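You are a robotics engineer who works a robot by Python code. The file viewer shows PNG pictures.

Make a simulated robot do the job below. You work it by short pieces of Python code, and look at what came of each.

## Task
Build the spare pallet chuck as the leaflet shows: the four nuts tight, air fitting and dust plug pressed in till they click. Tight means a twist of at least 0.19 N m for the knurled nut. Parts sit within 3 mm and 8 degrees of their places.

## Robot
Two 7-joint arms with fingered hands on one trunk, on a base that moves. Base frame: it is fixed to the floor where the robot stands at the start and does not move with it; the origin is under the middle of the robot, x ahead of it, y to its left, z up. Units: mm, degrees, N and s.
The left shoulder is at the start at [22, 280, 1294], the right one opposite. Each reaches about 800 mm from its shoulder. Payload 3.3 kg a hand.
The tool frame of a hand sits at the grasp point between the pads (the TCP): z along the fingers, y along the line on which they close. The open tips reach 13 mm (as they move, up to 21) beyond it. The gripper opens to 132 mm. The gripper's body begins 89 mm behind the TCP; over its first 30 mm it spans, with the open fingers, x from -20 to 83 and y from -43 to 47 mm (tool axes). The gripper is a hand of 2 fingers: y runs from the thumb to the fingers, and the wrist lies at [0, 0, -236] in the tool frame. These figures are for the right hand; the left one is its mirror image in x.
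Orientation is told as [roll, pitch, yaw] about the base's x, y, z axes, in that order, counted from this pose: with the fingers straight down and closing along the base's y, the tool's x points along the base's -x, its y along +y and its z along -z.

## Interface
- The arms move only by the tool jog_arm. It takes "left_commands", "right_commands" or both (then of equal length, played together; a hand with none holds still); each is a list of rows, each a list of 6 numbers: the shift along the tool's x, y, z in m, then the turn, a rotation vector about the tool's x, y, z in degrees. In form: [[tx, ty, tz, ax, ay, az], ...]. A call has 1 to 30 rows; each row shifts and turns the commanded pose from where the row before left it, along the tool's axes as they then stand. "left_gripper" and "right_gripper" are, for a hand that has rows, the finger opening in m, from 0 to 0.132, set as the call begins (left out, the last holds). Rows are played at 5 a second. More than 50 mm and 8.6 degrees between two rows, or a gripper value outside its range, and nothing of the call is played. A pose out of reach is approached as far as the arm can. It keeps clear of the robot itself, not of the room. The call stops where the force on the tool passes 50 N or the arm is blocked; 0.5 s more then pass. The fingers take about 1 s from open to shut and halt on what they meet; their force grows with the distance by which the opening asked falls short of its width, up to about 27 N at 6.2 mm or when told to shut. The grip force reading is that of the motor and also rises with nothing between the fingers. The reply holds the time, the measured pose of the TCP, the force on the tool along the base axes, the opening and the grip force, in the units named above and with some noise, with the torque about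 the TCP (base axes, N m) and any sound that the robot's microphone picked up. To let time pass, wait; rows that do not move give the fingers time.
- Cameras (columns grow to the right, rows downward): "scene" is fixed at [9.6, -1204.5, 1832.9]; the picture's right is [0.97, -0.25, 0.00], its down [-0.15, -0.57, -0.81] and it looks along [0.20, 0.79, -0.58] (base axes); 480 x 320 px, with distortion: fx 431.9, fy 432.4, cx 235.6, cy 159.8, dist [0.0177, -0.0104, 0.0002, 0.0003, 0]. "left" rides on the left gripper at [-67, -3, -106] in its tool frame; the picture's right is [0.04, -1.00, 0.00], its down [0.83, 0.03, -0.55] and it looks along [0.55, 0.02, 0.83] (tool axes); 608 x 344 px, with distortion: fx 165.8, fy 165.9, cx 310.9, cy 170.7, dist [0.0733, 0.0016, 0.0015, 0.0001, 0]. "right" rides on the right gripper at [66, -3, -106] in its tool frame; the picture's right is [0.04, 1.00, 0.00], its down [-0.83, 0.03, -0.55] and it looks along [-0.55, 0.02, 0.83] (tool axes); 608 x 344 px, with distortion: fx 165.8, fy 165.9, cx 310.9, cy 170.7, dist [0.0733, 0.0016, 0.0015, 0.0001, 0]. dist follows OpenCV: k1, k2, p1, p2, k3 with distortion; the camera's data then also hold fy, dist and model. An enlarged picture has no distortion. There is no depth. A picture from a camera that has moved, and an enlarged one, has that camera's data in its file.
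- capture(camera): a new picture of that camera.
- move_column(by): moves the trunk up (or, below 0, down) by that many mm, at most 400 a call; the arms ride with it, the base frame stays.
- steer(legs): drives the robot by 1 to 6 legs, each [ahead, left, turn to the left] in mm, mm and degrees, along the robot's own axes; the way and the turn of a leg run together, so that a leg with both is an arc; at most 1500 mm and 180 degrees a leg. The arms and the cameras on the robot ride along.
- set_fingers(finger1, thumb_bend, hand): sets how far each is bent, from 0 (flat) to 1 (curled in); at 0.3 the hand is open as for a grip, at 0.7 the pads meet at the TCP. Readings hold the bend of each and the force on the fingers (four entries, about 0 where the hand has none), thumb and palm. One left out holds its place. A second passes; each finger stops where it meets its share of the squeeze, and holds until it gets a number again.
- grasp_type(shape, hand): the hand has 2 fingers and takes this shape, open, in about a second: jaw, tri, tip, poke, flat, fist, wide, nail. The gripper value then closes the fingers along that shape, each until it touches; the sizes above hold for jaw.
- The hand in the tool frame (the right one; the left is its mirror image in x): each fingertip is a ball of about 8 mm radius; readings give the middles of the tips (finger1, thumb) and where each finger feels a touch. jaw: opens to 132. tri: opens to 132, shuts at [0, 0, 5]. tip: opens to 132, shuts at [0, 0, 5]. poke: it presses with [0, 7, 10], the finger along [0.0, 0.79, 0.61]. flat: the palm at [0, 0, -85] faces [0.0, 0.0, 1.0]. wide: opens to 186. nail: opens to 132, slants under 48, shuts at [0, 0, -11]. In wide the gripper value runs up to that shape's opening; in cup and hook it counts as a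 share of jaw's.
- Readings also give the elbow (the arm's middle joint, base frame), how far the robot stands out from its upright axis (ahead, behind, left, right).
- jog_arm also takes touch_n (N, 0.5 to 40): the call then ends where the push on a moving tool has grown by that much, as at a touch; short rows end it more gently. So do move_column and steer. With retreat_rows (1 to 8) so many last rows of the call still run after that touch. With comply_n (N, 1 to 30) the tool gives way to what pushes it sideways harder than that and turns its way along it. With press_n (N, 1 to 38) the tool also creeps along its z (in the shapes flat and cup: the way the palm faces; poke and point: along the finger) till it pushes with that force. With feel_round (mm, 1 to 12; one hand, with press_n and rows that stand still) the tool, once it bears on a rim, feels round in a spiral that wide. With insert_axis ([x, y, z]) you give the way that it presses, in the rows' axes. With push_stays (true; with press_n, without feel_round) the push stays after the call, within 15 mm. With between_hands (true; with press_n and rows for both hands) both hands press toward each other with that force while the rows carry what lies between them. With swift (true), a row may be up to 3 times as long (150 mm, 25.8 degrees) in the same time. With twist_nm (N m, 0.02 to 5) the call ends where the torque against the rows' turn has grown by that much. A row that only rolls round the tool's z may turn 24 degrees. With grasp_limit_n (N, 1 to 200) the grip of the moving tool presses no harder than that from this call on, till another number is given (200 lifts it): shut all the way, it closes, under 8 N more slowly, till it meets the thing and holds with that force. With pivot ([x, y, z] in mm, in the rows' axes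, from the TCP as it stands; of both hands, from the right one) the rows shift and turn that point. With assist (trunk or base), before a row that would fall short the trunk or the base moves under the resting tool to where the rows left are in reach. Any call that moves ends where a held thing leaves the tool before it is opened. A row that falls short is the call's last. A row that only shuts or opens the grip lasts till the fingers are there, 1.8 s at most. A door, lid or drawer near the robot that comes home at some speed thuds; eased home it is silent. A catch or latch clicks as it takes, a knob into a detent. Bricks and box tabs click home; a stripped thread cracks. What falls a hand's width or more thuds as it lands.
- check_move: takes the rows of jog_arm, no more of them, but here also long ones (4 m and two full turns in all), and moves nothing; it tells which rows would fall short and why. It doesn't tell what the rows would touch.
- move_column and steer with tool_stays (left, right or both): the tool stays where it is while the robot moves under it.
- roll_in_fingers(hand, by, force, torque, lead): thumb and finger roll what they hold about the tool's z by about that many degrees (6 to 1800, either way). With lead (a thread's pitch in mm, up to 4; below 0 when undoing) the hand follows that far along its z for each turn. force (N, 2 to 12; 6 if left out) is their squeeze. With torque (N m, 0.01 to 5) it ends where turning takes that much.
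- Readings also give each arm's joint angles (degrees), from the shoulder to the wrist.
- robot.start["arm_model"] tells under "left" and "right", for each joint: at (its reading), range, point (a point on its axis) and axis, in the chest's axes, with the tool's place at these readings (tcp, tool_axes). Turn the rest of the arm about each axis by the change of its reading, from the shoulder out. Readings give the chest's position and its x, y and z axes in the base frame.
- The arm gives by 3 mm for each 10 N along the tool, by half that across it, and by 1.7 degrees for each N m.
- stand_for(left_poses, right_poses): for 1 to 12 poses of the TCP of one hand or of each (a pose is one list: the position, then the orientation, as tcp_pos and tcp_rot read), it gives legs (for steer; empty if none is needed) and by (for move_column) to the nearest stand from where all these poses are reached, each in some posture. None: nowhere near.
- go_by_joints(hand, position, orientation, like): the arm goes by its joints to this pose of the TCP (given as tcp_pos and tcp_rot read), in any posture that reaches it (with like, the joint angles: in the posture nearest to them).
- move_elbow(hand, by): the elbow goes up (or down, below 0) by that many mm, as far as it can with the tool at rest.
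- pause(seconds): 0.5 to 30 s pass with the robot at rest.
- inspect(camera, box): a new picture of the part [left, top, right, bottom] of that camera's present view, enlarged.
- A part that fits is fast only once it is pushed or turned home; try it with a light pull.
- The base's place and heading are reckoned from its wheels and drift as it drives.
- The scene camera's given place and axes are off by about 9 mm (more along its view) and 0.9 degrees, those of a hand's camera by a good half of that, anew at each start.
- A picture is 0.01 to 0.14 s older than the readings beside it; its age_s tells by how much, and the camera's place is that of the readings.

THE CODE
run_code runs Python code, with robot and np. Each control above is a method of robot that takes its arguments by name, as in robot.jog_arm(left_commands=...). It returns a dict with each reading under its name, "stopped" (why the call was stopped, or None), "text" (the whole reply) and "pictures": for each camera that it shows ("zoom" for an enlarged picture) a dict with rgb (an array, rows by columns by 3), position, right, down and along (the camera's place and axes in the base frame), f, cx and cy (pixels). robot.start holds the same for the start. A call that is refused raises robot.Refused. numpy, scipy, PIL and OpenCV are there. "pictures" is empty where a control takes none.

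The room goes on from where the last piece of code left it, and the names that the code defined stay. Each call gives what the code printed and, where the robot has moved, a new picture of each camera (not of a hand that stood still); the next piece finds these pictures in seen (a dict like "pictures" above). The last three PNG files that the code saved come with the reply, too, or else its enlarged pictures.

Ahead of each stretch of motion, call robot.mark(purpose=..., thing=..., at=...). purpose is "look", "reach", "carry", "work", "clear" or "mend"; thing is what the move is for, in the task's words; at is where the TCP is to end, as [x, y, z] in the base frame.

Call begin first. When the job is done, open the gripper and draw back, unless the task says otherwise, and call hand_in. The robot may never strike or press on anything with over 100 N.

Request:
begin()

```text
The code runs in /workdir/runs/start0.
t: 0.0
left_tcp_pos: [345.8, -13.6, 1115.5]
left_tcp_rot: [-0.1, 0.0, 0.0]
left_contact_force: [-0.1, -0.3, 0.1]
left_ft_torque: [-0.02, 0.02, 0.01]
left_gripper_width: 131.8
left_gripper_force: 0.1
left_shape: jaw
left_bend: [0.3, 0.3]
left_finger forces: [0.0, 0.0, 0.0, 0.1, 0.0, 0.1]
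left_fingertips: [[0.5, 73.7, 4.5], [0.4, -75.8, 5.1]]
left_joint angles: [118.1, -13.5, -97.0, 75.3, -83.7, 29.3, -91.2]
left_elbow: [268.8, 186.2, 1421.9]
right_tcp_pos: [338.3, -298.9, 1191.9]
right_tcp_rot: [0.0, 0.0, 0.0]
right_contact_force: [-0.3, 0.3, 0.3]
right_ft_torque: [-0.03, -0.02, 0.04]
right_gripper_width: 131.8
right_gripper_force: 0.1
right_shape: jaw
right_bend: [0.3, 0.3]
right_finger forces: [0.0, 0.0, 0.0, 0.0, 0.0, 0.1]
right_fingertips: [[0.4, 73.7, 5.0], [-0.2, -74.3, 5.2]]
right_joint angles: [-26.7, 146.4, 46.5, 113.0, -69.5, 44.2, 67.6]
right_elbow: [154.5, -423.0, 1512.6]
trunk travel left (down, up): [-575.0, 186.0]
robot x, y, heading: [0.4, 4.4, -0.3]
stands out: [438.0, 280.0, 341.0, 499.0]
chest position: [5.4, -2.4, 1292.0]
chest axes: [[0.9999, 0.0, -0.0107], [0.0, 1.0, 0.0016], [0.0107, -0.0016, 0.9999]]
at 0 s; pictures: scene, right, left
```

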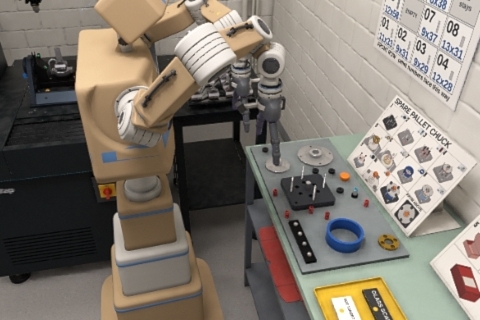

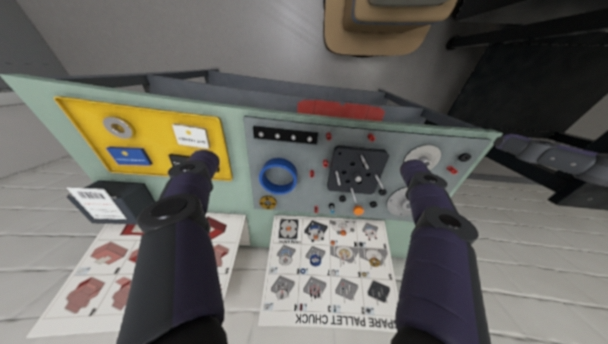

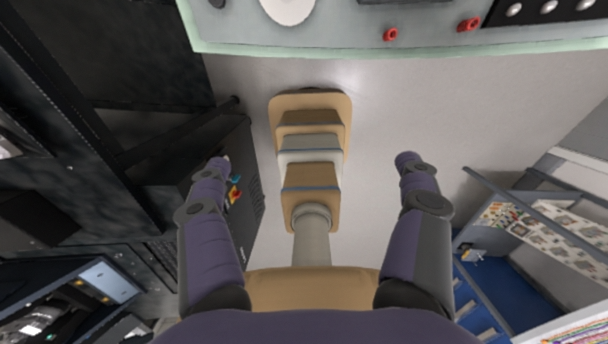

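```python
import numpy as np, cv2
from PIL import Image
print(robot.start.keys())
for k,v in robot.start['pictures'].items():
    print(k,{a:(b if a!='rgb' else b.shape) for a,b in v.items()})
print(robot.start['arm_model'])
r=robot.inspect(camera='scene',box=[340,90,480,240])
z=r['pictures']['zoom']; print({a:(b if a!='rgb' else b.shape) for a,b in z.items()})
Image.fromarray(z['rgb']).save('a.png')
r=robot.inspect(camera='scene',box=[245,135,425,275])
Image.fromarray(r['pictures']['zoom']['rgb']).save('b.png')
r=robot.inspect(camera='right',box=[255,210,405,330])
Image.fromarray(r['pictures']['zoom']['rgb']).rotate(180).save('c.png')
```

```text
dict_keys(['stopped', 'text', 't', 'left_tcp_pos', 'left_tcp_rot', 'left_contact_force', 'left_ft_torque', 'left_gripper_width', 'left_gripper_force', 'left_shape', 'left_bend', 'left_finger forces', 'left_fingertips', 'left_joint angles', 'left_elbow', 'right_tcp_pos', 'right_tcp_rot', 'right_contact_force', 'right_ft_torque', 'right_gripper_width', 'right_gripper_force', 'right_shape', 'right_bend', 'right_finger forces', 'right_fingertips', 'right_joint angles', 'right_elbow', 'trunk travel left (down, up)', 'robot x, y, heading', 'stands out', 'chest position', 'chest axes', 'pictures', 'arm_model'])
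scene {'position': array([    9.6, -1204.5,  1832.9]), 'right': array([ 0.9681, -0.2507,  0.    ]), 'down': array([-0.1464, -0.5653, -0.8118]), 'along': array([ 0.2035,  0.7859, -0.5839]), 'f': 431.9, 'cx': 235.6, 'cy': 159.8, 'fy': 432.4, 'dist': array([ 0.0177, -0.0104,  0.0002,  0.0003,  0.    ]), 'model': 'radial', 'age_s': 0.046, 'rgb': (320, 480, 3)}
right {'position': array([ 273.2, -300.6, 1296.9]), 'right': array([-0.04  ,  0.9992,  0.0017]), 'down': array([0.8331, 0.0325, 0.5523]), 'along': array([ 0.5517,  0.0235, -0.8337]), 'f': 165.8, 'cx': 310.9, 'cy': 170.7, 'fy': 165.9, 'dist': array([0.0733, 0.0016, 0.0015, 0.0001, 0.    ]), 'model': 'radial', 'age_s': 0.034, 'rgb': (344, 608, 3)}
left {'position': array([ 411.5,  -15.5, 1220.3]), 'right': array([-4.130e-02, -9.992e-01, -3.000e-04]), 'down': array([-0.8322,  0.0342,  0.5534]), 'along': array([-0.5529,  0.0231, -0.8329]), 'f': 165.8, 'cx': 310.9, 'cy': 170.7, 'fy': 165.9, 'dist': array([0.0733, 0.0016, 0.0015, 0.0001, 0.    ]), 'model': 'radial', 'age_s': 0.048, 'rgb': (344, 608, 3)}
{'left': {'at': [118.12, -13.53, -97.01, 75.26, -83.72, 29.31, -91.23], 'range': [[-66.0, 170.0], [-23.0, 147.0], [-147.0, 147.0], [2.0, 144.0], [-84.0, 84.0], [-115.0, 115.0], [-172.0, 172.0]], 'point': [[15.7, 216.3, 0.6], [15.7, 282.3, 0.5], [90.4, 262.0, 40.8], [260.8, 187.1, 128.7], [300.3, -9.0, 124.8], [335.8, -8.4, 63.6], [336.5, -8.6, 8.6]], 'axis': [[0.0, -1.0, 0.0016], [-0.4743, 0.0014, 0.8804], [-0.856, 0.2332, -0.4615], [0.4958, 0.1172, -0.8605], [-0.8651, -0.02, -0.5012], [-0.0212, 0.9998, -0.0033], [-0.0136, 0.003, 0.9999]], 'slides': [False, False, False, False, False, False, False], 'tcp': [339.0, -9.1, -172.7], 'tool_axes': [[-0.9999, 0.0002, -0.0136], [0.0003, 1.0, -0.003], [0.0136, -0.003, -0.9999]]}, 'right':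 {'at': [-26.69, 146.42, 46.53, 113.02, -69.54, 44.24, 67.6], 'range': [[-66.0, 170.0], [-23.0, 147.0], [-147.0, 147.0], [2.0, 144.0], [-84.0, 84.0], [-115.0, 115.0], [-172.0, 172.0]], 'point': [[15.6, -212.1, 1.3], [15.6, -278.1, 1.4], [48.1, -326.3, 66.6], [146.4, -421.7, 220.2], [280.9, -276.5, 191.8], [327.3, -295.4, 141.7], [328.0, -295.6, 86.7]], 'axis': [[0.0, -1.0, 0.0016], [-0.8949, 0.0007, 0.4462], [0.3717, -0.5519, 0.7465], [-0.4797, 0.5742, 0.6635], [0.653, -0.2715, 0.7071], [0.3815, 0.9244, 0.0026], [0.0132, -0.0027, -0.9999]], 'slides': [False, False, False, False, False, False, False], 'tcp': [330.4, -296.1, -94.6], 'tool_axes': [[-0.9999, 0.0005, -0.0132], [0.0006, 1.0, -0.0027], [0.0132, -0.0027, -0.9999]]}}
{'position': array([    9.6, -1204.5,  1832.9]), 'right': array([ 0.9681, -0.2507,  0.    ]), 'down': array([-0.1464, -0.5653, -0.8118]), 'along': array([ 0.2035,  0.7859, -0.5839]), 'f': 923.9, 'cx': -44.7, 'cy': 148.9, 'age_s': 0.046, 'rgb': (320, 480, 3)}
at 0 s; pictures: a.png, b.png, c.png
```

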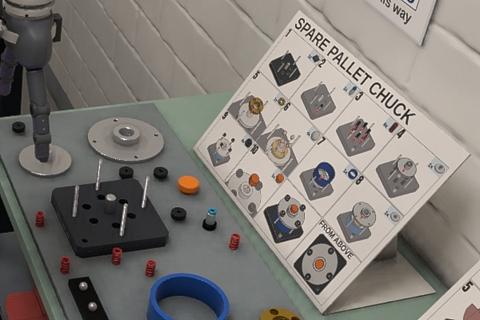

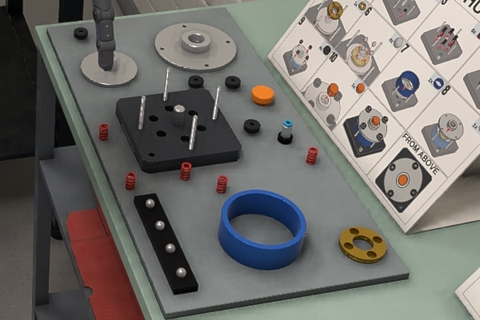

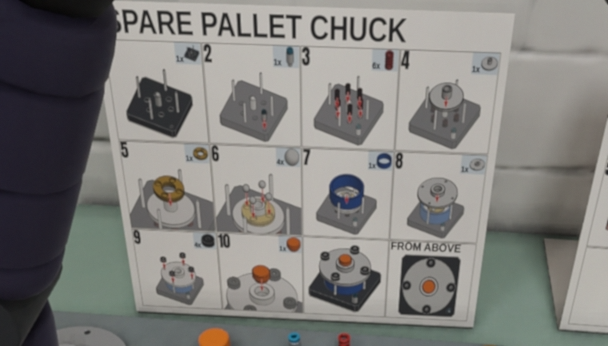

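```python
def zoom(cam,box,name,rot=0,scale=1):
    r=robot.inspect(camera=cam,box=box)
    z=r['pictures']['zoom']
    im=Image.fromarray(z['rgb'])
    if rot: im=im.rotate(rot,expand=True)
    if scale!=1: im=im.resize((int(im.width*scale),int(im.height*scale)),Image.LANCZOS)
    im.save(name)
    return z
zoom('right',[325,272,400,314],'a.png',180,2)
zoom('right',[258,272,333,314],'b.png',180,2)
zoom('right',[322,240,397,282],'c.png',180,2)
```

```text
at 0 s; pictures: a.png, b.png, c.png
```

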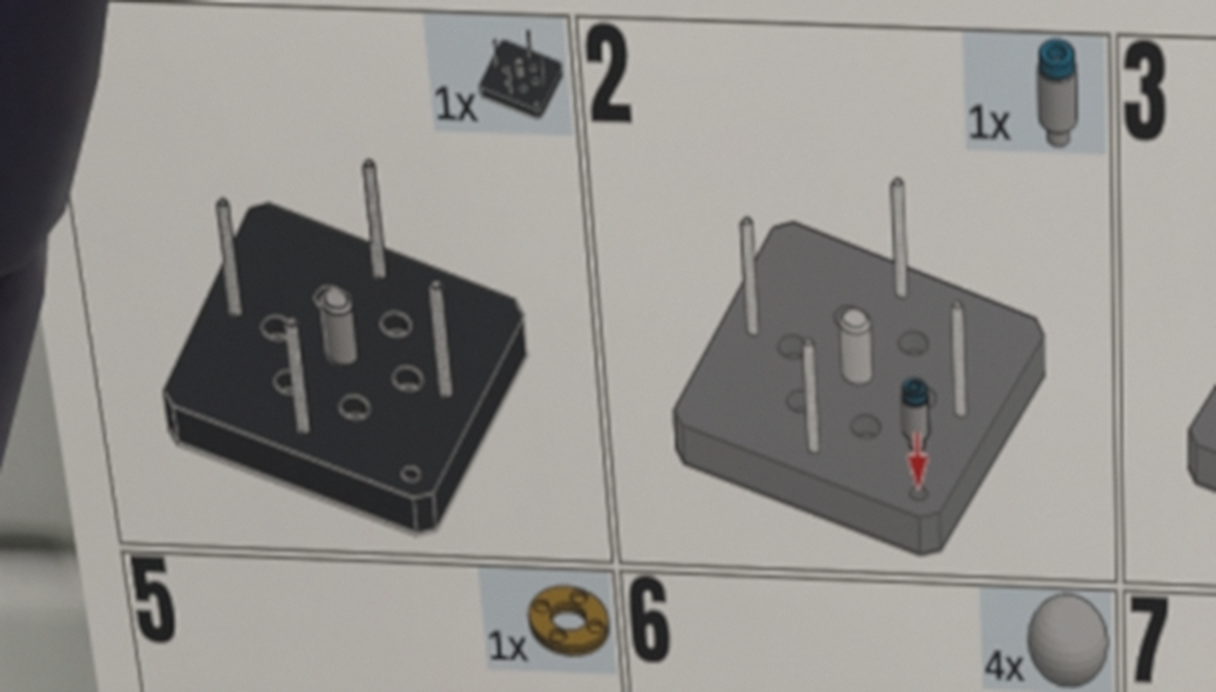

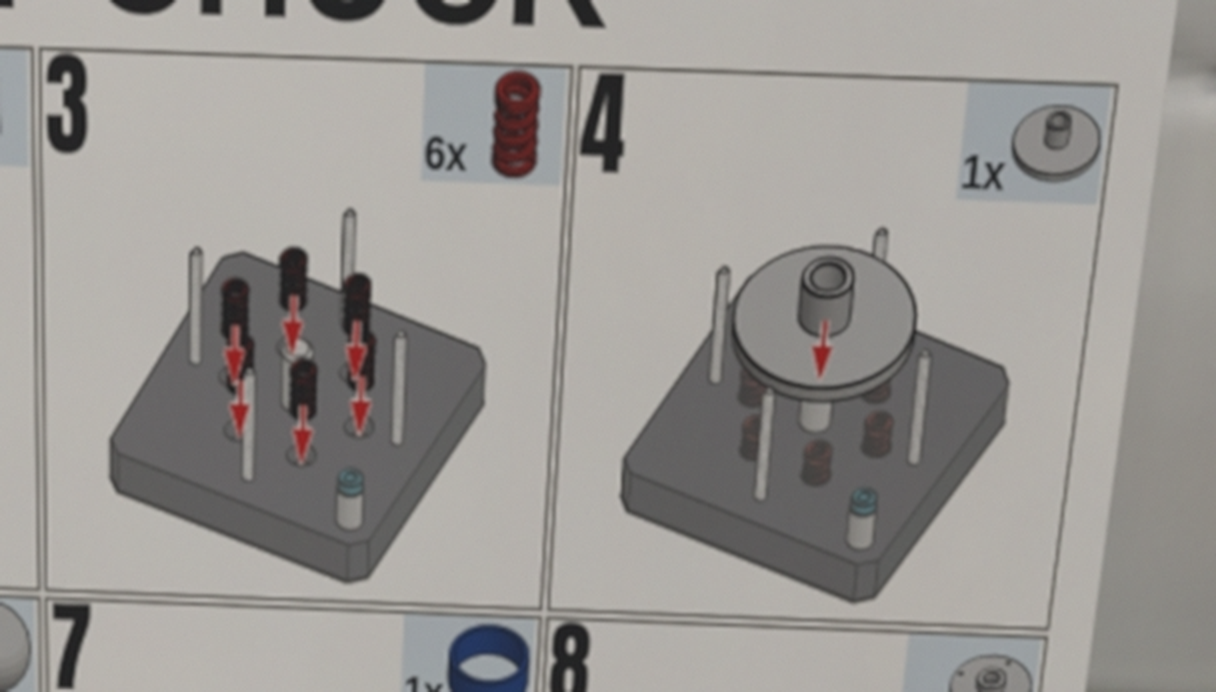

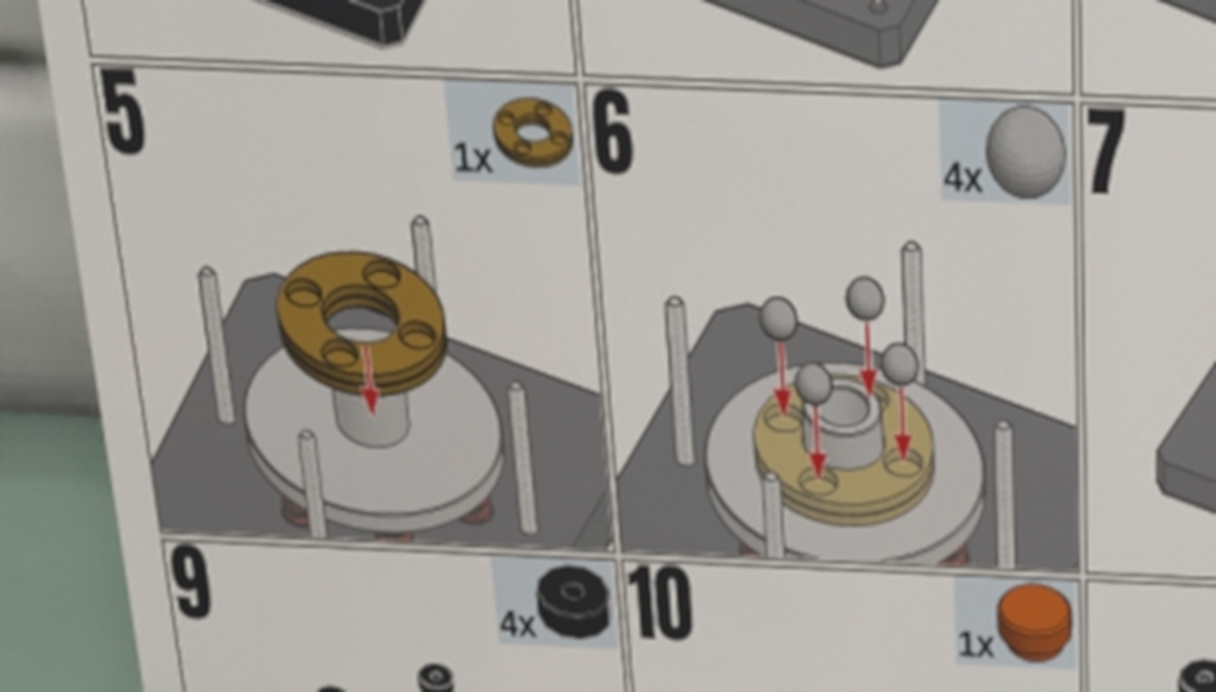

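```python
zoom('right',[260,240,335,282],'a.png',180,2)
zoom('right',[320,214,395,256],'b.png',180,2)
zoom('right',[262,210,337,252],'c.png',180,2)
```

```text
at 0 s; pictures: a.png, b.png, c.png
```

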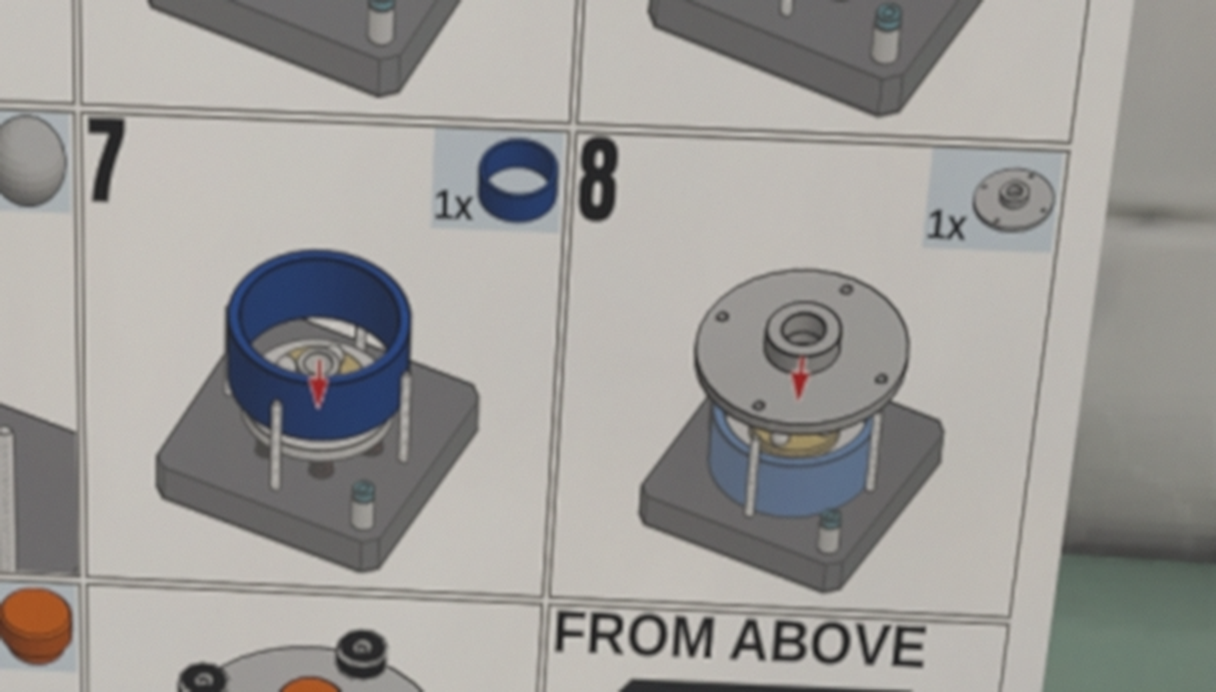

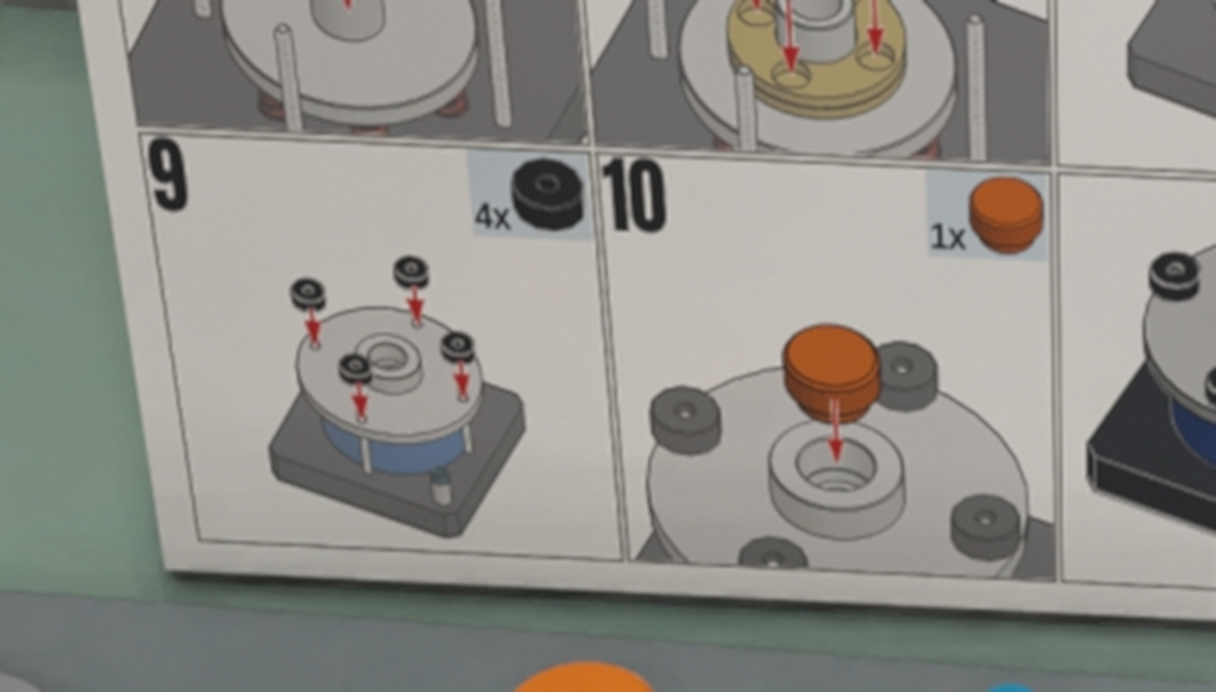

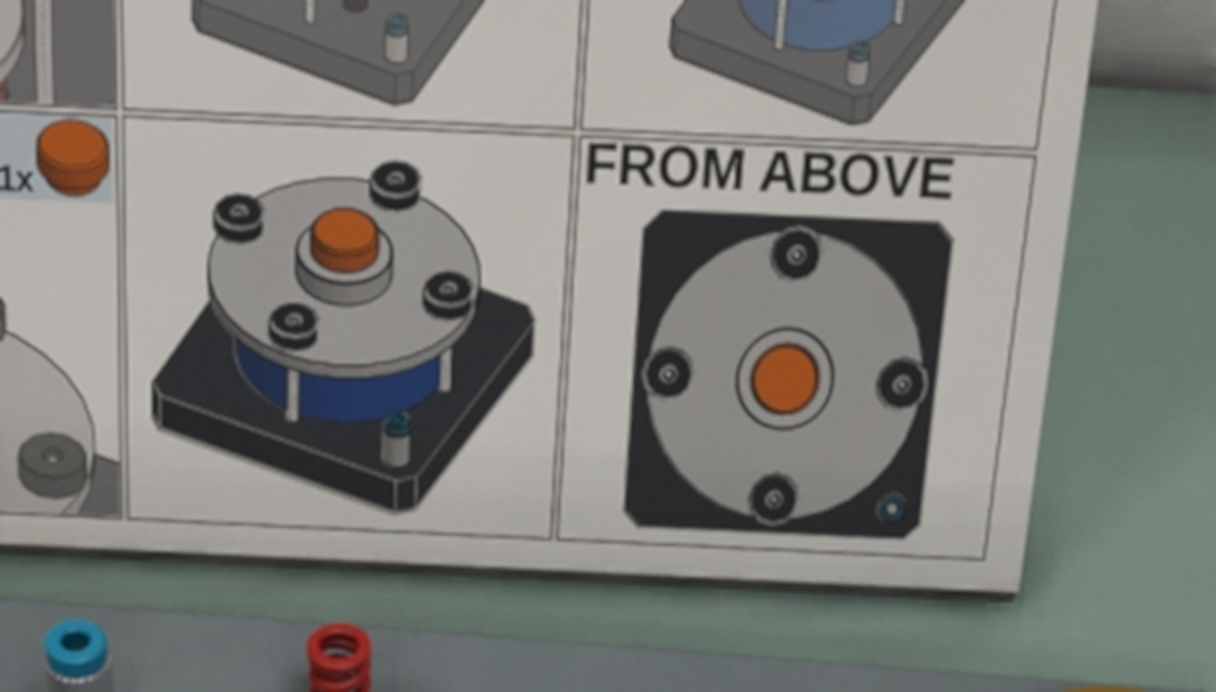

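```python
zoom('right',[235,105,485,230],'a.png',180,2)
zoom('right',[305,130,425,222],'b.png',180,2)
zoom('right',[240,118,340,215],'c.png',180,2)
```

```text
at 0 s; pictures: a.png, b.png, c.png
```

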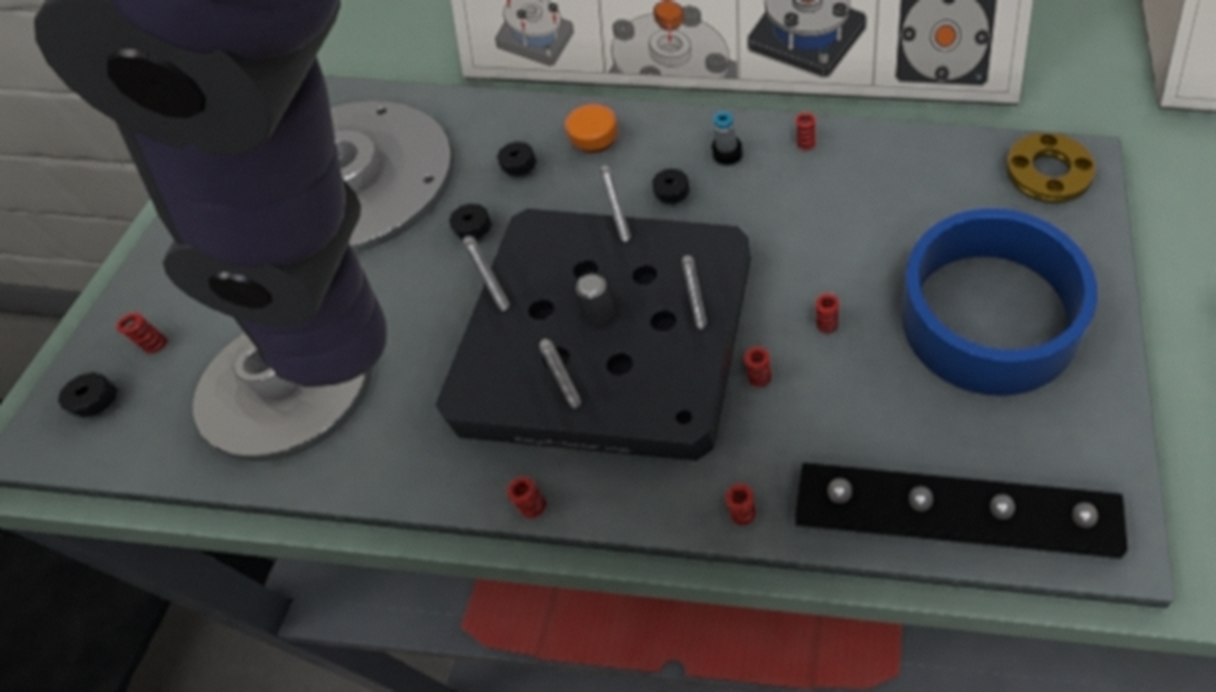

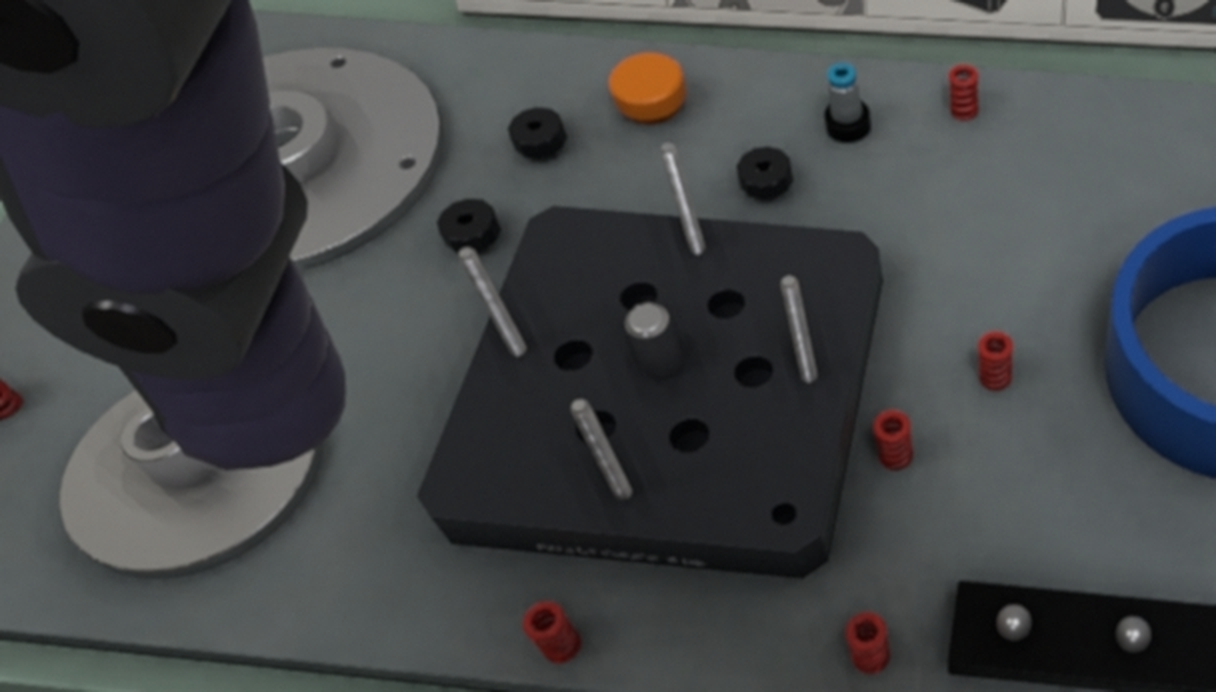

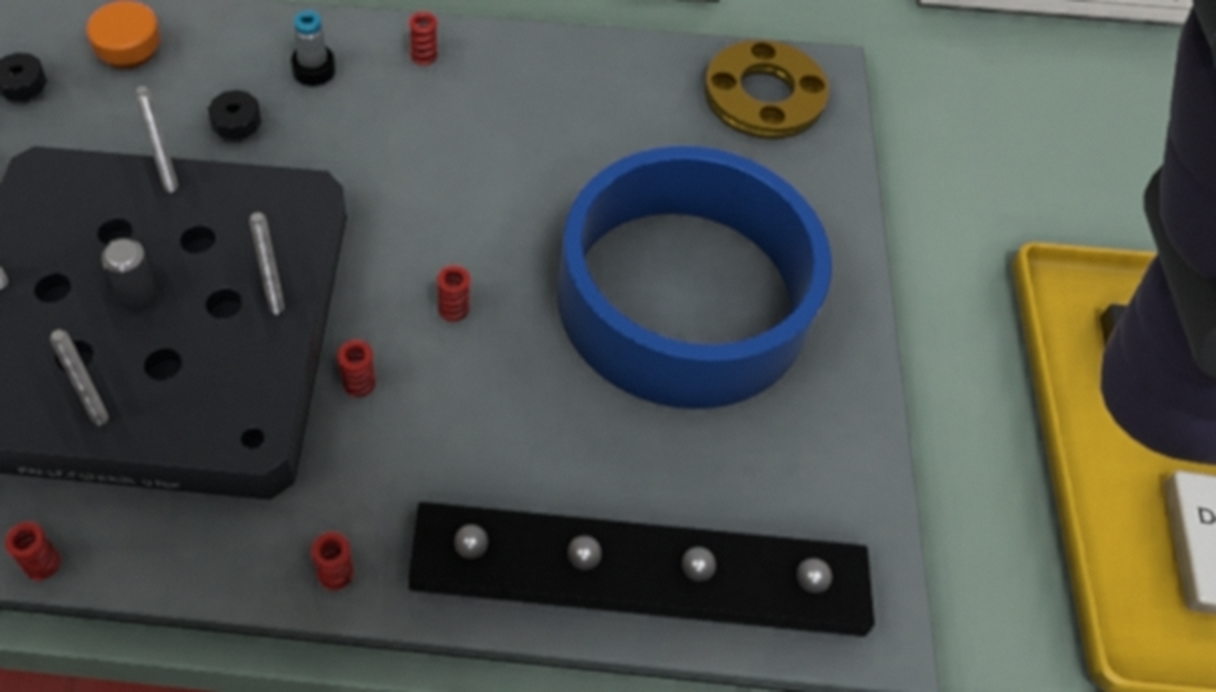

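```python
from scipy.spatial.transform import Rotation as Rot
from scipy.optimize import least_squares
from PIL import ImageDraw
np.set_printoptions(precision=2,suppress=True,linewidth=160)
def camR(p): return np.array([p['right'],p['down'],p['along']],float)
def proj(p,P):
    P=np.atleast_2d(np.array(P,float)); q=(P-p['position'])@camR(p).T
    x=q[:,0]/q[:,2]; y=q[:,1]/q[:,2]
    if 'dist' in p:
        k1,k2,p1,p2,k3=p['dist']; r2=x*x+y*y; d=1+k1*r2+k2*r2**2+k3*r2**3
        x,y=x*d+2*p1*x*y+p2*(r2+2*x*x), y*d+p1*(r2+2*y*y)+2*p2*x*y
    return np.stack([p['f']*x+p['cx'],p.get('fy',p['f'])*y+p['cy']],1)
def ray(p,u,v):
    if 'dist' in p:
        K=np.array([[p['f'],0,p['cx']],[0,p['fy'],p['cy']],[0,0,1]])
        x,y=cv2.undistortPoints(np.array([[[u,v]]],float),K,np.array(p['dist'],float))[0,0]
    else: x=(u-p['cx'])/p['f']; y=(v-p['cy'])/p['f']
    d=np.array([x,y,1.])@camR(p); return d/np.linalg.norm(d)
def onz(p,u,v,z):
    d=ray(p,u,v); return p['position']+d*(z-p['position'][2])/d[2]
def tri(obs):
    A=np.zeros((3,3));b=np.zeros(3)
    for p,u,v in obs:
        d=ray(p,u,v);M=np.eye(3)-np.outer(d,d);A+=M;b+=M@p['position']
    X=np.linalg.solve(A,b)
    return X,[np.linalg.norm(np.cross(X-p['position'],ray(p,u,v))) for p,u,v in obs]
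def insp(cam,box): return robot.inspect(camera=cam,box=[float(b) for b in box])['pictures']['zoom']
def mosaic(cam,box,zm=6):
    W,H=(480,320) if cam=='scene' else (608,344)
    w,h=W/zm,H/zm
    l,t,r,b=box
    nx=max(1,int(np.ceil((r-l-w)/(w*0.8)))+1); ny=max(1,int(np.ceil((b-t-h)/(h*0.8)))+1)
    tiles=[]
    for y in (np.linspace(t,b-h,ny) if ny>1 else [(t+b-h)/2]):
        for x in (np.linspace(l,r-w,nx) if nx>1 else [(l+r-w)/2]):
            x=min(max(x,0),W-w-1);y=min(max(y,0),H-h-1)
            tiles.append(insp(cam,[round(x),round(y),round(x+w),round(y+h)]))
    f=np.median([z['f'] for z in tiles])
    x0=min((0-z['cx'])/z['f'] for z in tiles);x1=max((W-1-z['cx'])/z['f'] for z in tiles)
    y0=min((0-z['cy'])/z['f'] for z in tiles);y1=max((H-1-z['cy'])/z['f'] for z in tiles)
    OW,OH=int((x1-x0)*f)+1,int((y1-y0)*f)+1; cx=-x0*f; cy=-y0*f
    acc=np.zeros((OH,OW,3),np.float32);ws=np.zeros((OH,OW),np.float32)
    yy,xx=np.mgrid[0:H,0:W]; wt=(np.minimum(np.minimum(xx,W-1-xx),np.minimum(yy,H-1-yy))+0.01).astype(np.float32)
    for z in tiles:
        s=f/z['f']; M=np.array([[s,0,cx-s*z['cx']],[0,s,cy-s*z['cy']]])
        w_=cv2.warpAffine(wt,M,(OW,OH)); acc+=cv2.warpAffine(z['rgb'].astype(np.float32),M,(OW,OH),flags=cv2.INTER_CUBIC,borderMode=cv2.BORDER_REPLICATE)*w_[...,None]; ws+=w_
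    out={k:np.mean([z[k] for z in tiles],0) for k in ('position','right','down','along')}
    out.update(f=f,cx=cx,cy=cy,rgb=np.clip(acc/np.maximum(ws,1e-6)[...,None],0,255).astype(np.uint8),n=len(tiles),spread=np.std([z['position'] for z in tiles],0))
    return out
def show(p,name,crop=None,sc=1,gamma=1,pts=None,grid=0):
    a=p['rgb']
    if gamma!=1: a=(255*(a/255.)**gamma).astype(np.uint8)
    l,t=0,0
    im=Image.fromarray(a)
    if crop is not None: l,t=int(crop[0]),int(crop[1]); im=im.crop([int(c) for c in crop])
    if sc!=1: im=im.resize((int(im.width*sc),int(im.height*sc)),Image.BICUBIC)
    d=ImageDraw.Draw(im)
    if grid:
        for x in range((l//grid+1)*grid,l+int(im.width/sc),grid): X=(x-l+.5)*sc; d.line([X,0,X,8],fill='yellow'); d.text((X+2,8),str(x),fill='yellow')
        for y in range((t//grid+1)*grid,t+int(im.height/sc),grid): Y=(y-t+.5)*sc; d.line([0,Y,8,Y],fill='yellow'); d.text((10,Y-4),str(y),fill='yellow')
    if pts is not None:
        for q in np.atleast_2d(pts):
            X,Y=(q[0]-l+.5)*sc-.5,(q[1]-t+.5)*sc-.5; d.ellipse([X-1,Y-1,X+1,Y+1],fill=(0,255,0))
    im.save(name); return im
S0=mosaic('scene',[250,135,415,278]); R0=mosaic('right',[240,112,485,225]); L0=mosaic('left',[185,0,608,60])
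for p in (S0,R0,L0): print(p['rgb'].shape,p['f'],p['cx'],p['cy'],p['n'],p['spread'],p['position'])
show(S0,'a.png',gamma=.7,grid=100);show(R0,'b.png',gamma=.7,grid=100);show(L0,'c.png',gamma=.7,grid=100)
```

```text
(860, 989, 3) 2598.5 -86.67678929507946 149.90575350917786 12 [0. 0. 0.] [    9.6 -1204.5  1832.9]
(684, 1445, 3) 1013.2 427.6055980148883 356.5056079404467 9 [0. 0. 0.] [ 273.2 -300.6 1296.9]
(440, 2385, 3) 1053.4 750.8719202557834 1033.9744365303932 10 [0. 0. 0.] [ 411.5  -15.5 1220.3]
at 0 s; pictures: a.png, b.png
```

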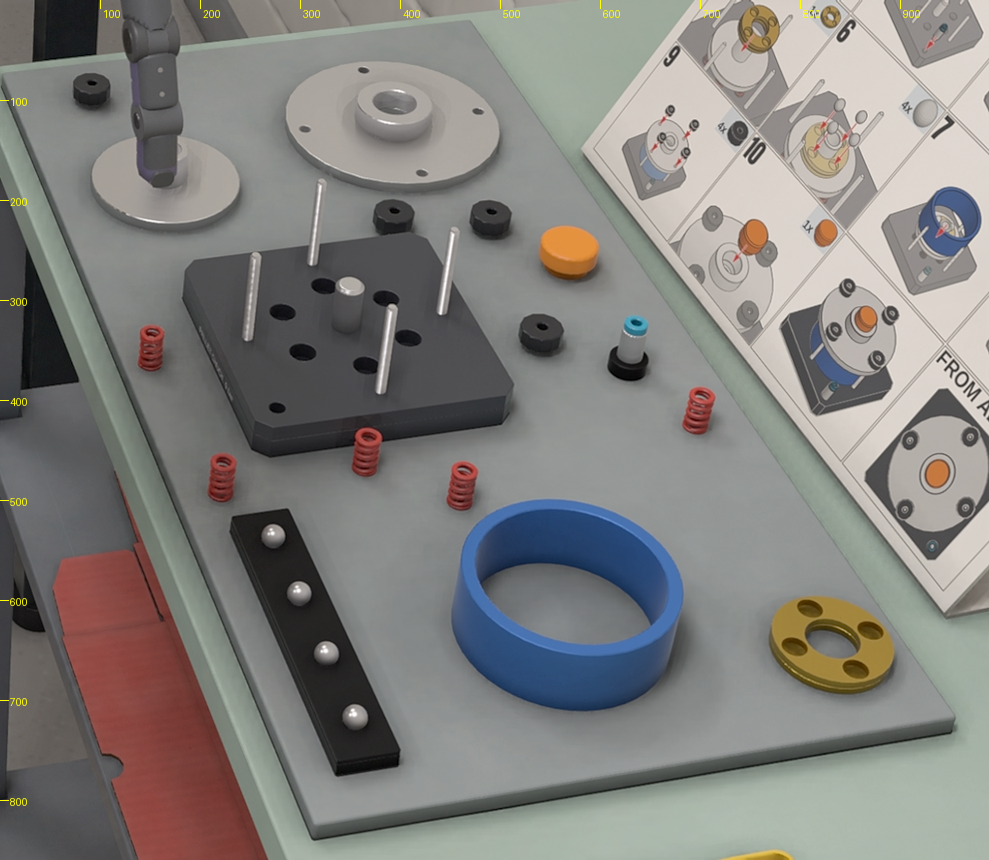

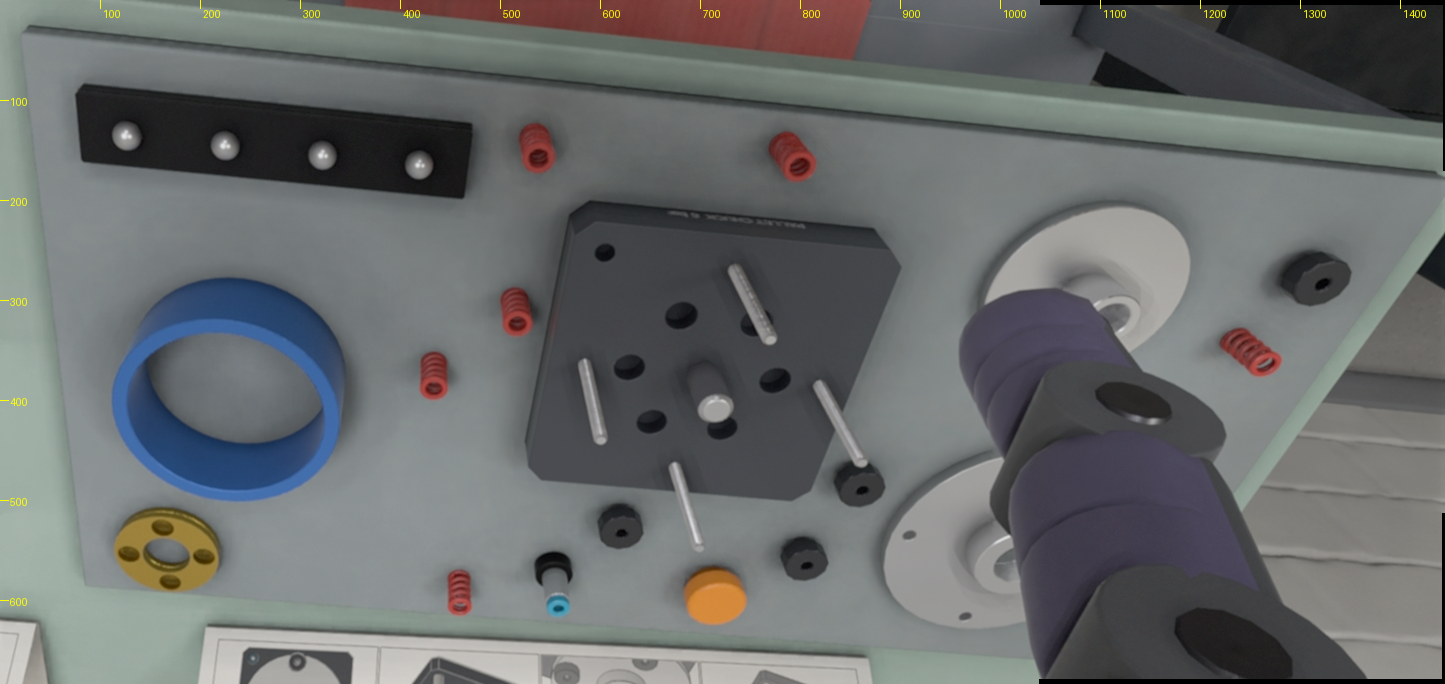

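```python
pairs={
'ball1':((273,536),(419,165)),'ball2':((299,594),(322,155)),'ball3':((326,653),(225,146)),'ball4':((355,717),(127,136)),
'port':((277,407),(605,252)),
'h1':((303,352),(681,315)),'h2':((366,365),(629,367)),'h3':((408,338),(651,421)),'h4':((385,298),(722,427)),'h5':((323,286),(775,380)),'h6':((282,312),(757,322)),
'post':((350,285),(716,408)),
'sN':((255,256),(770,340)),'sR':((392,307),(601,440)),'sF':((454,231),(699,547)),'sL':((321,183),(861,462)),
'sNb':((248,338),(734,268)),'sRb':((381,390),(584,362)),'sFb':((442,312),(674,466)),'sLb':((314,262),(819,384)),
'spA':((152,332),(799,166)),'spB':((223,461),(539,157)),'spC':((368,436),(518,322)),'spD':((464,469),(434,387)),'spE':((701,395),(460,606)),
'fit':((636,323),(558,608)),'plug':((570,244),(716,601)),
'n1':((542,326),(621,532)),'n2':((491,211),(806,565)),'n3':((394,210),(862,489)),'n4':((92,83),(1323,284)),
'cg1':((810,608),(203,556)),'cg2':((870,631),(170,581)),'cg3':((855,669),(128,553)),'cg4':((794,647),(162,527)),
'cv1':((421,173),(909,535)),'cv2':((478,111),(965,616)),
'mat1':((313,826),(25,32)),'mat2':((954,716),(85,585)),
}
T0={}
for k,(a,b) in pairs.items():
    X,e=tri([(S0,*a),(R0,*b)]);T0[k]=X;print(k,X,np.round(e,1))
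show(L0,'c.png',crop=[0,0,1400,440],gamma=.7,grid=100)
show(L0,'d.png',crop=[1000,0,2385,440],gamma=.7,grid=100)
```

```text
ball1 [ 444.35 -296.49  876.05] [5.4 5.4]
ball2 [ 441.88 -339.15  875.68] [5.1 5.1]
ball3 [ 439.42 -381.25  876.26] [4.8 4.8]
ball4 [ 437.17 -423.56  875.64] [4.4 4.4]
port [ 478.33 -211.39  886.4 ] [5.7 5.7]
h1 [ 508.79 -172.1   888.05] [5.9 5.9]
h2 [ 537.85 -192.77  889.72] [6. 6.]
h3 [ 569.14 -177.56  890.85] [5.9 5.9]
h4 [ 569.91 -142.38  892.58] [6.1 6.1]
h5 [ 540.6  -122.07  891.67] [6.6 6.6]
h6 [ 510.23 -136.26  888.88] [6.4 6.4]
post [ 538.91 -157.95  920.01] [5.8 5.8]
sN [ 482.3  -153.83  948.88] [6.6 6.6]
sR [ 536.14 -215.66  950.17] [5.6 5.6]
sF [ 594.56 -163.53  952.74] [5.8 5.8]
sL [ 539.82 -103.74  953.89] [6.6 6.6]
sNb [ 483.88 -151.58  886.49] [5.9 5.9]
sRb [ 537.28 -214.37  888.86] [5.2 5.2]
sFb [ 596.45 -161.81  892.13] [5.9 5.9]
sLb [543.27 -99.77 891.3 ] [5.9 5.9]
spA [ 433.63 -132.7   885.3 ] [6.2 6.2]
spB [ 434.66 -245.25  885.57] [5.4 5.4]
spC [ 515.9  -247.96  888.73] [5.3 5.3]
spD [ 554.31 -285.96  889.84] [5. 5.]
spE [ 702.91 -265.53  893.37] [5.1 5.1]
fit [ 688.5  -213.02  905.96] [5.4 5.4]
plug [ 695.12 -121.08  891.71] [5.2 5.2]
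n1 [ 650.34 -180.22  885.11] [5.3 5.3]
n2 [665.46 -76.83 890.29] [6. 6.]
n3 [610.24 -60.24 889.2 ] [6.2 6.2]
n4 [480.13 122.12 884.24] [8.3 8.3]
cg1 [ 688.19 -411.91  875.8 ] [4.1 4.1]
cg2 [ 709.79 -432.97  874.97] [4.2 4.2]
cg3 [ 688.34 -454.48  875.17] [3.9 3.9]
cg4 [ 667.41 -433.16  874.77] [4.3 4.3]
cv1 [643.26 -25.04 886.88] [6.7 6.7]
cv2 [701.72  23.14 890.88] [6.2 6.2]
mat1 [ 399.87 -466.91  856.7 ] [4.1 4.1]
mat2 [ 725.39 -486.83  865.62] [3.8 3.8]
at 0 s; pictures: c.png, d.png
```

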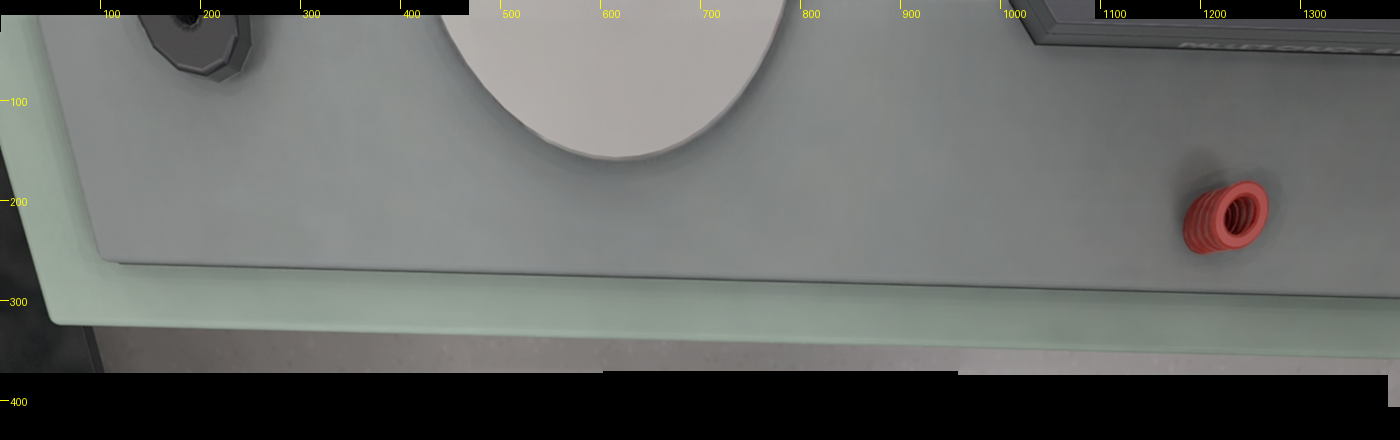

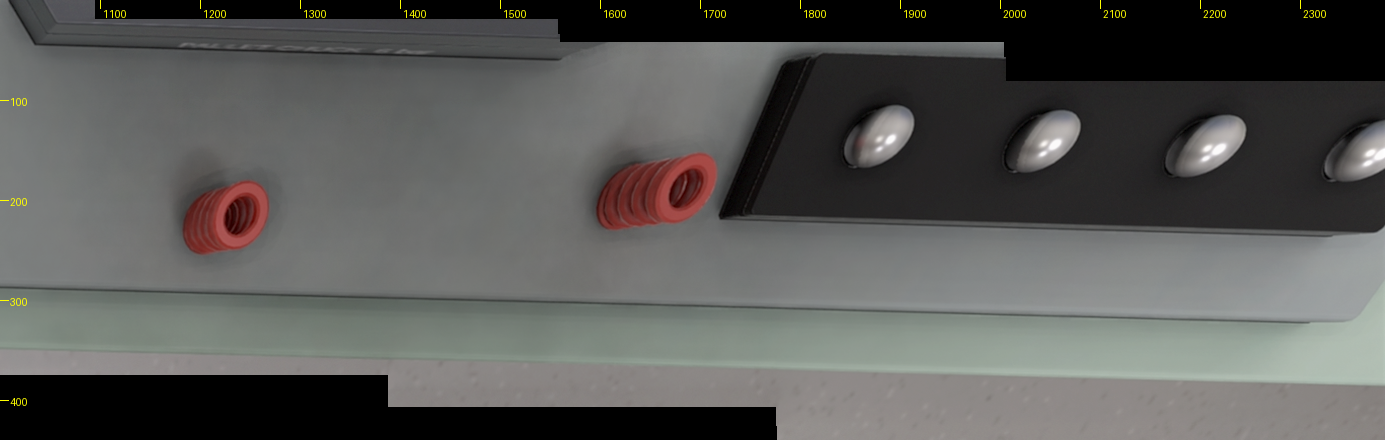

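```python
P={'fit':(688,-213,895),'spE':(703,-265,880),'cage':(688,-433,872),'ball4':(437,-423,876),'port':(478,-211,905),'ctr':(540,-158,960),'plug':(695,-121,885),'cover':(672,23,890),'n4':(480,122,875),'n2':(665,-77,875),'piston':(485,0,885),'spF':(525,95,880)}
for k,p in P.items():
    r=robot.stand_for(right_poses=[list(p)+[0,0,0]]); r2=robot.stand_for(left_poses=[list(p)+[0,0,180]])
    print(k,'R',r['text'],'| L',r2['text'])
print(robot.stand_for(right_poses=[list(p)+[0,0,0] for p in P.values()]))
zoom('scene',[60,150,330,320],'a.png',0,2)
zoom('left',[230,30,400,150],'b.png',0,2)
zoom('right',[200,0,520,140],'c.png',0,2)
```

```text
fit R legs: [[75.0, 0.0, 0.0], [0.0, 0.0, 30.0]]
by: -200.0 | L legs: [[75.0, -75.0, 0.0], [0.0, 0.0, -60.0]]
by: -100.0
spE R legs: [[75.0, 0.0, 0.0], [0.0, 0.0, 60.0]]
by: 0.0 | L legs: [[75.0, -150.0, 0.0], [0.0, 0.0, -60.0]]
by: -100.0
cage R legs: [[75.0, -150.0, 0.0], [0.0, 0.0, 30.0]]
by: -200.0 | L legs: [[75.0, -300.0, 0.0], [0.0, 0.0, -60.0]]
by: -100.0
ball4 R legs: []
by: -100.0 | L legs: [[75.0, -375.0, 0.0], [0.0, 0.0, -15.0]]
by: 0.0
port R legs: [[75.0, 0.0, 0.0]]
by: 0.0 | L legs: [[75.0, -150.0, 0.0], [0.0, 0.0, -15.0]]
by: -100.0
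ctr R legs: [[75.0, 75.0, 0.0]]
by: -100.0 | L legs: [[75.0, -75.0, 0.0], [0.0, 0.0, -30.0]]
by: 0.0
plug R legs: [[75.0, 75.0, 0.0], [0.0, 0.0, 30.0]]
by: -200.0 | L legs: [[75.0, -75.0, 0.0], [0.0, 0.0, -60.0]]
by: 0.0
cover R legs: [[0.0, 0.0, 60.0]]
by: -100.0 | L legs: [[75.0, -75.0, 0.0], [0.0, 0.0, -30.0]]
by: -200.0
n4 R legs: [[75.0, 75.0, 0.0], [0.0, 0.0, 30.0]]
by: 0.0 | L legs: [[75.0, -75.0, 0.0]]
by: 0.0
n2 R legs: [[75.0, 75.0, 0.0], [0.0, 0.0, 30.0]]
by: -100.0 | L legs: [[75.0, -150.0, 0.0], [0.0, 0.0, -30.0]]
by: -200.0
piston R legs: [[75.0, 0.0, 0.0], [0.0, 0.0, 15.0]]
by: 0.0 | L legs: [[75.0, -75.0, 0.0]]
by: -100.0
spF R legs: [[75.0, 75.0, 0.0], [0.0, 0.0, 15.0]]
by: -200.0 | L legs: [[75.0, -75.0, 0.0]]
by: -100.0
{'stopped': None, 'text': 'legs: [[75.0, 0.0, 0.0], [0.0, 0.0, 60.0]]\nby: 0.0', 'legs': [[75.0, 0.0, 0.0], [0.0, 0.0, 60.0]], 'by': 0.0, 'pictures': {}}
at 0 s; pictures: scene, a.png, b.png, c.png
```

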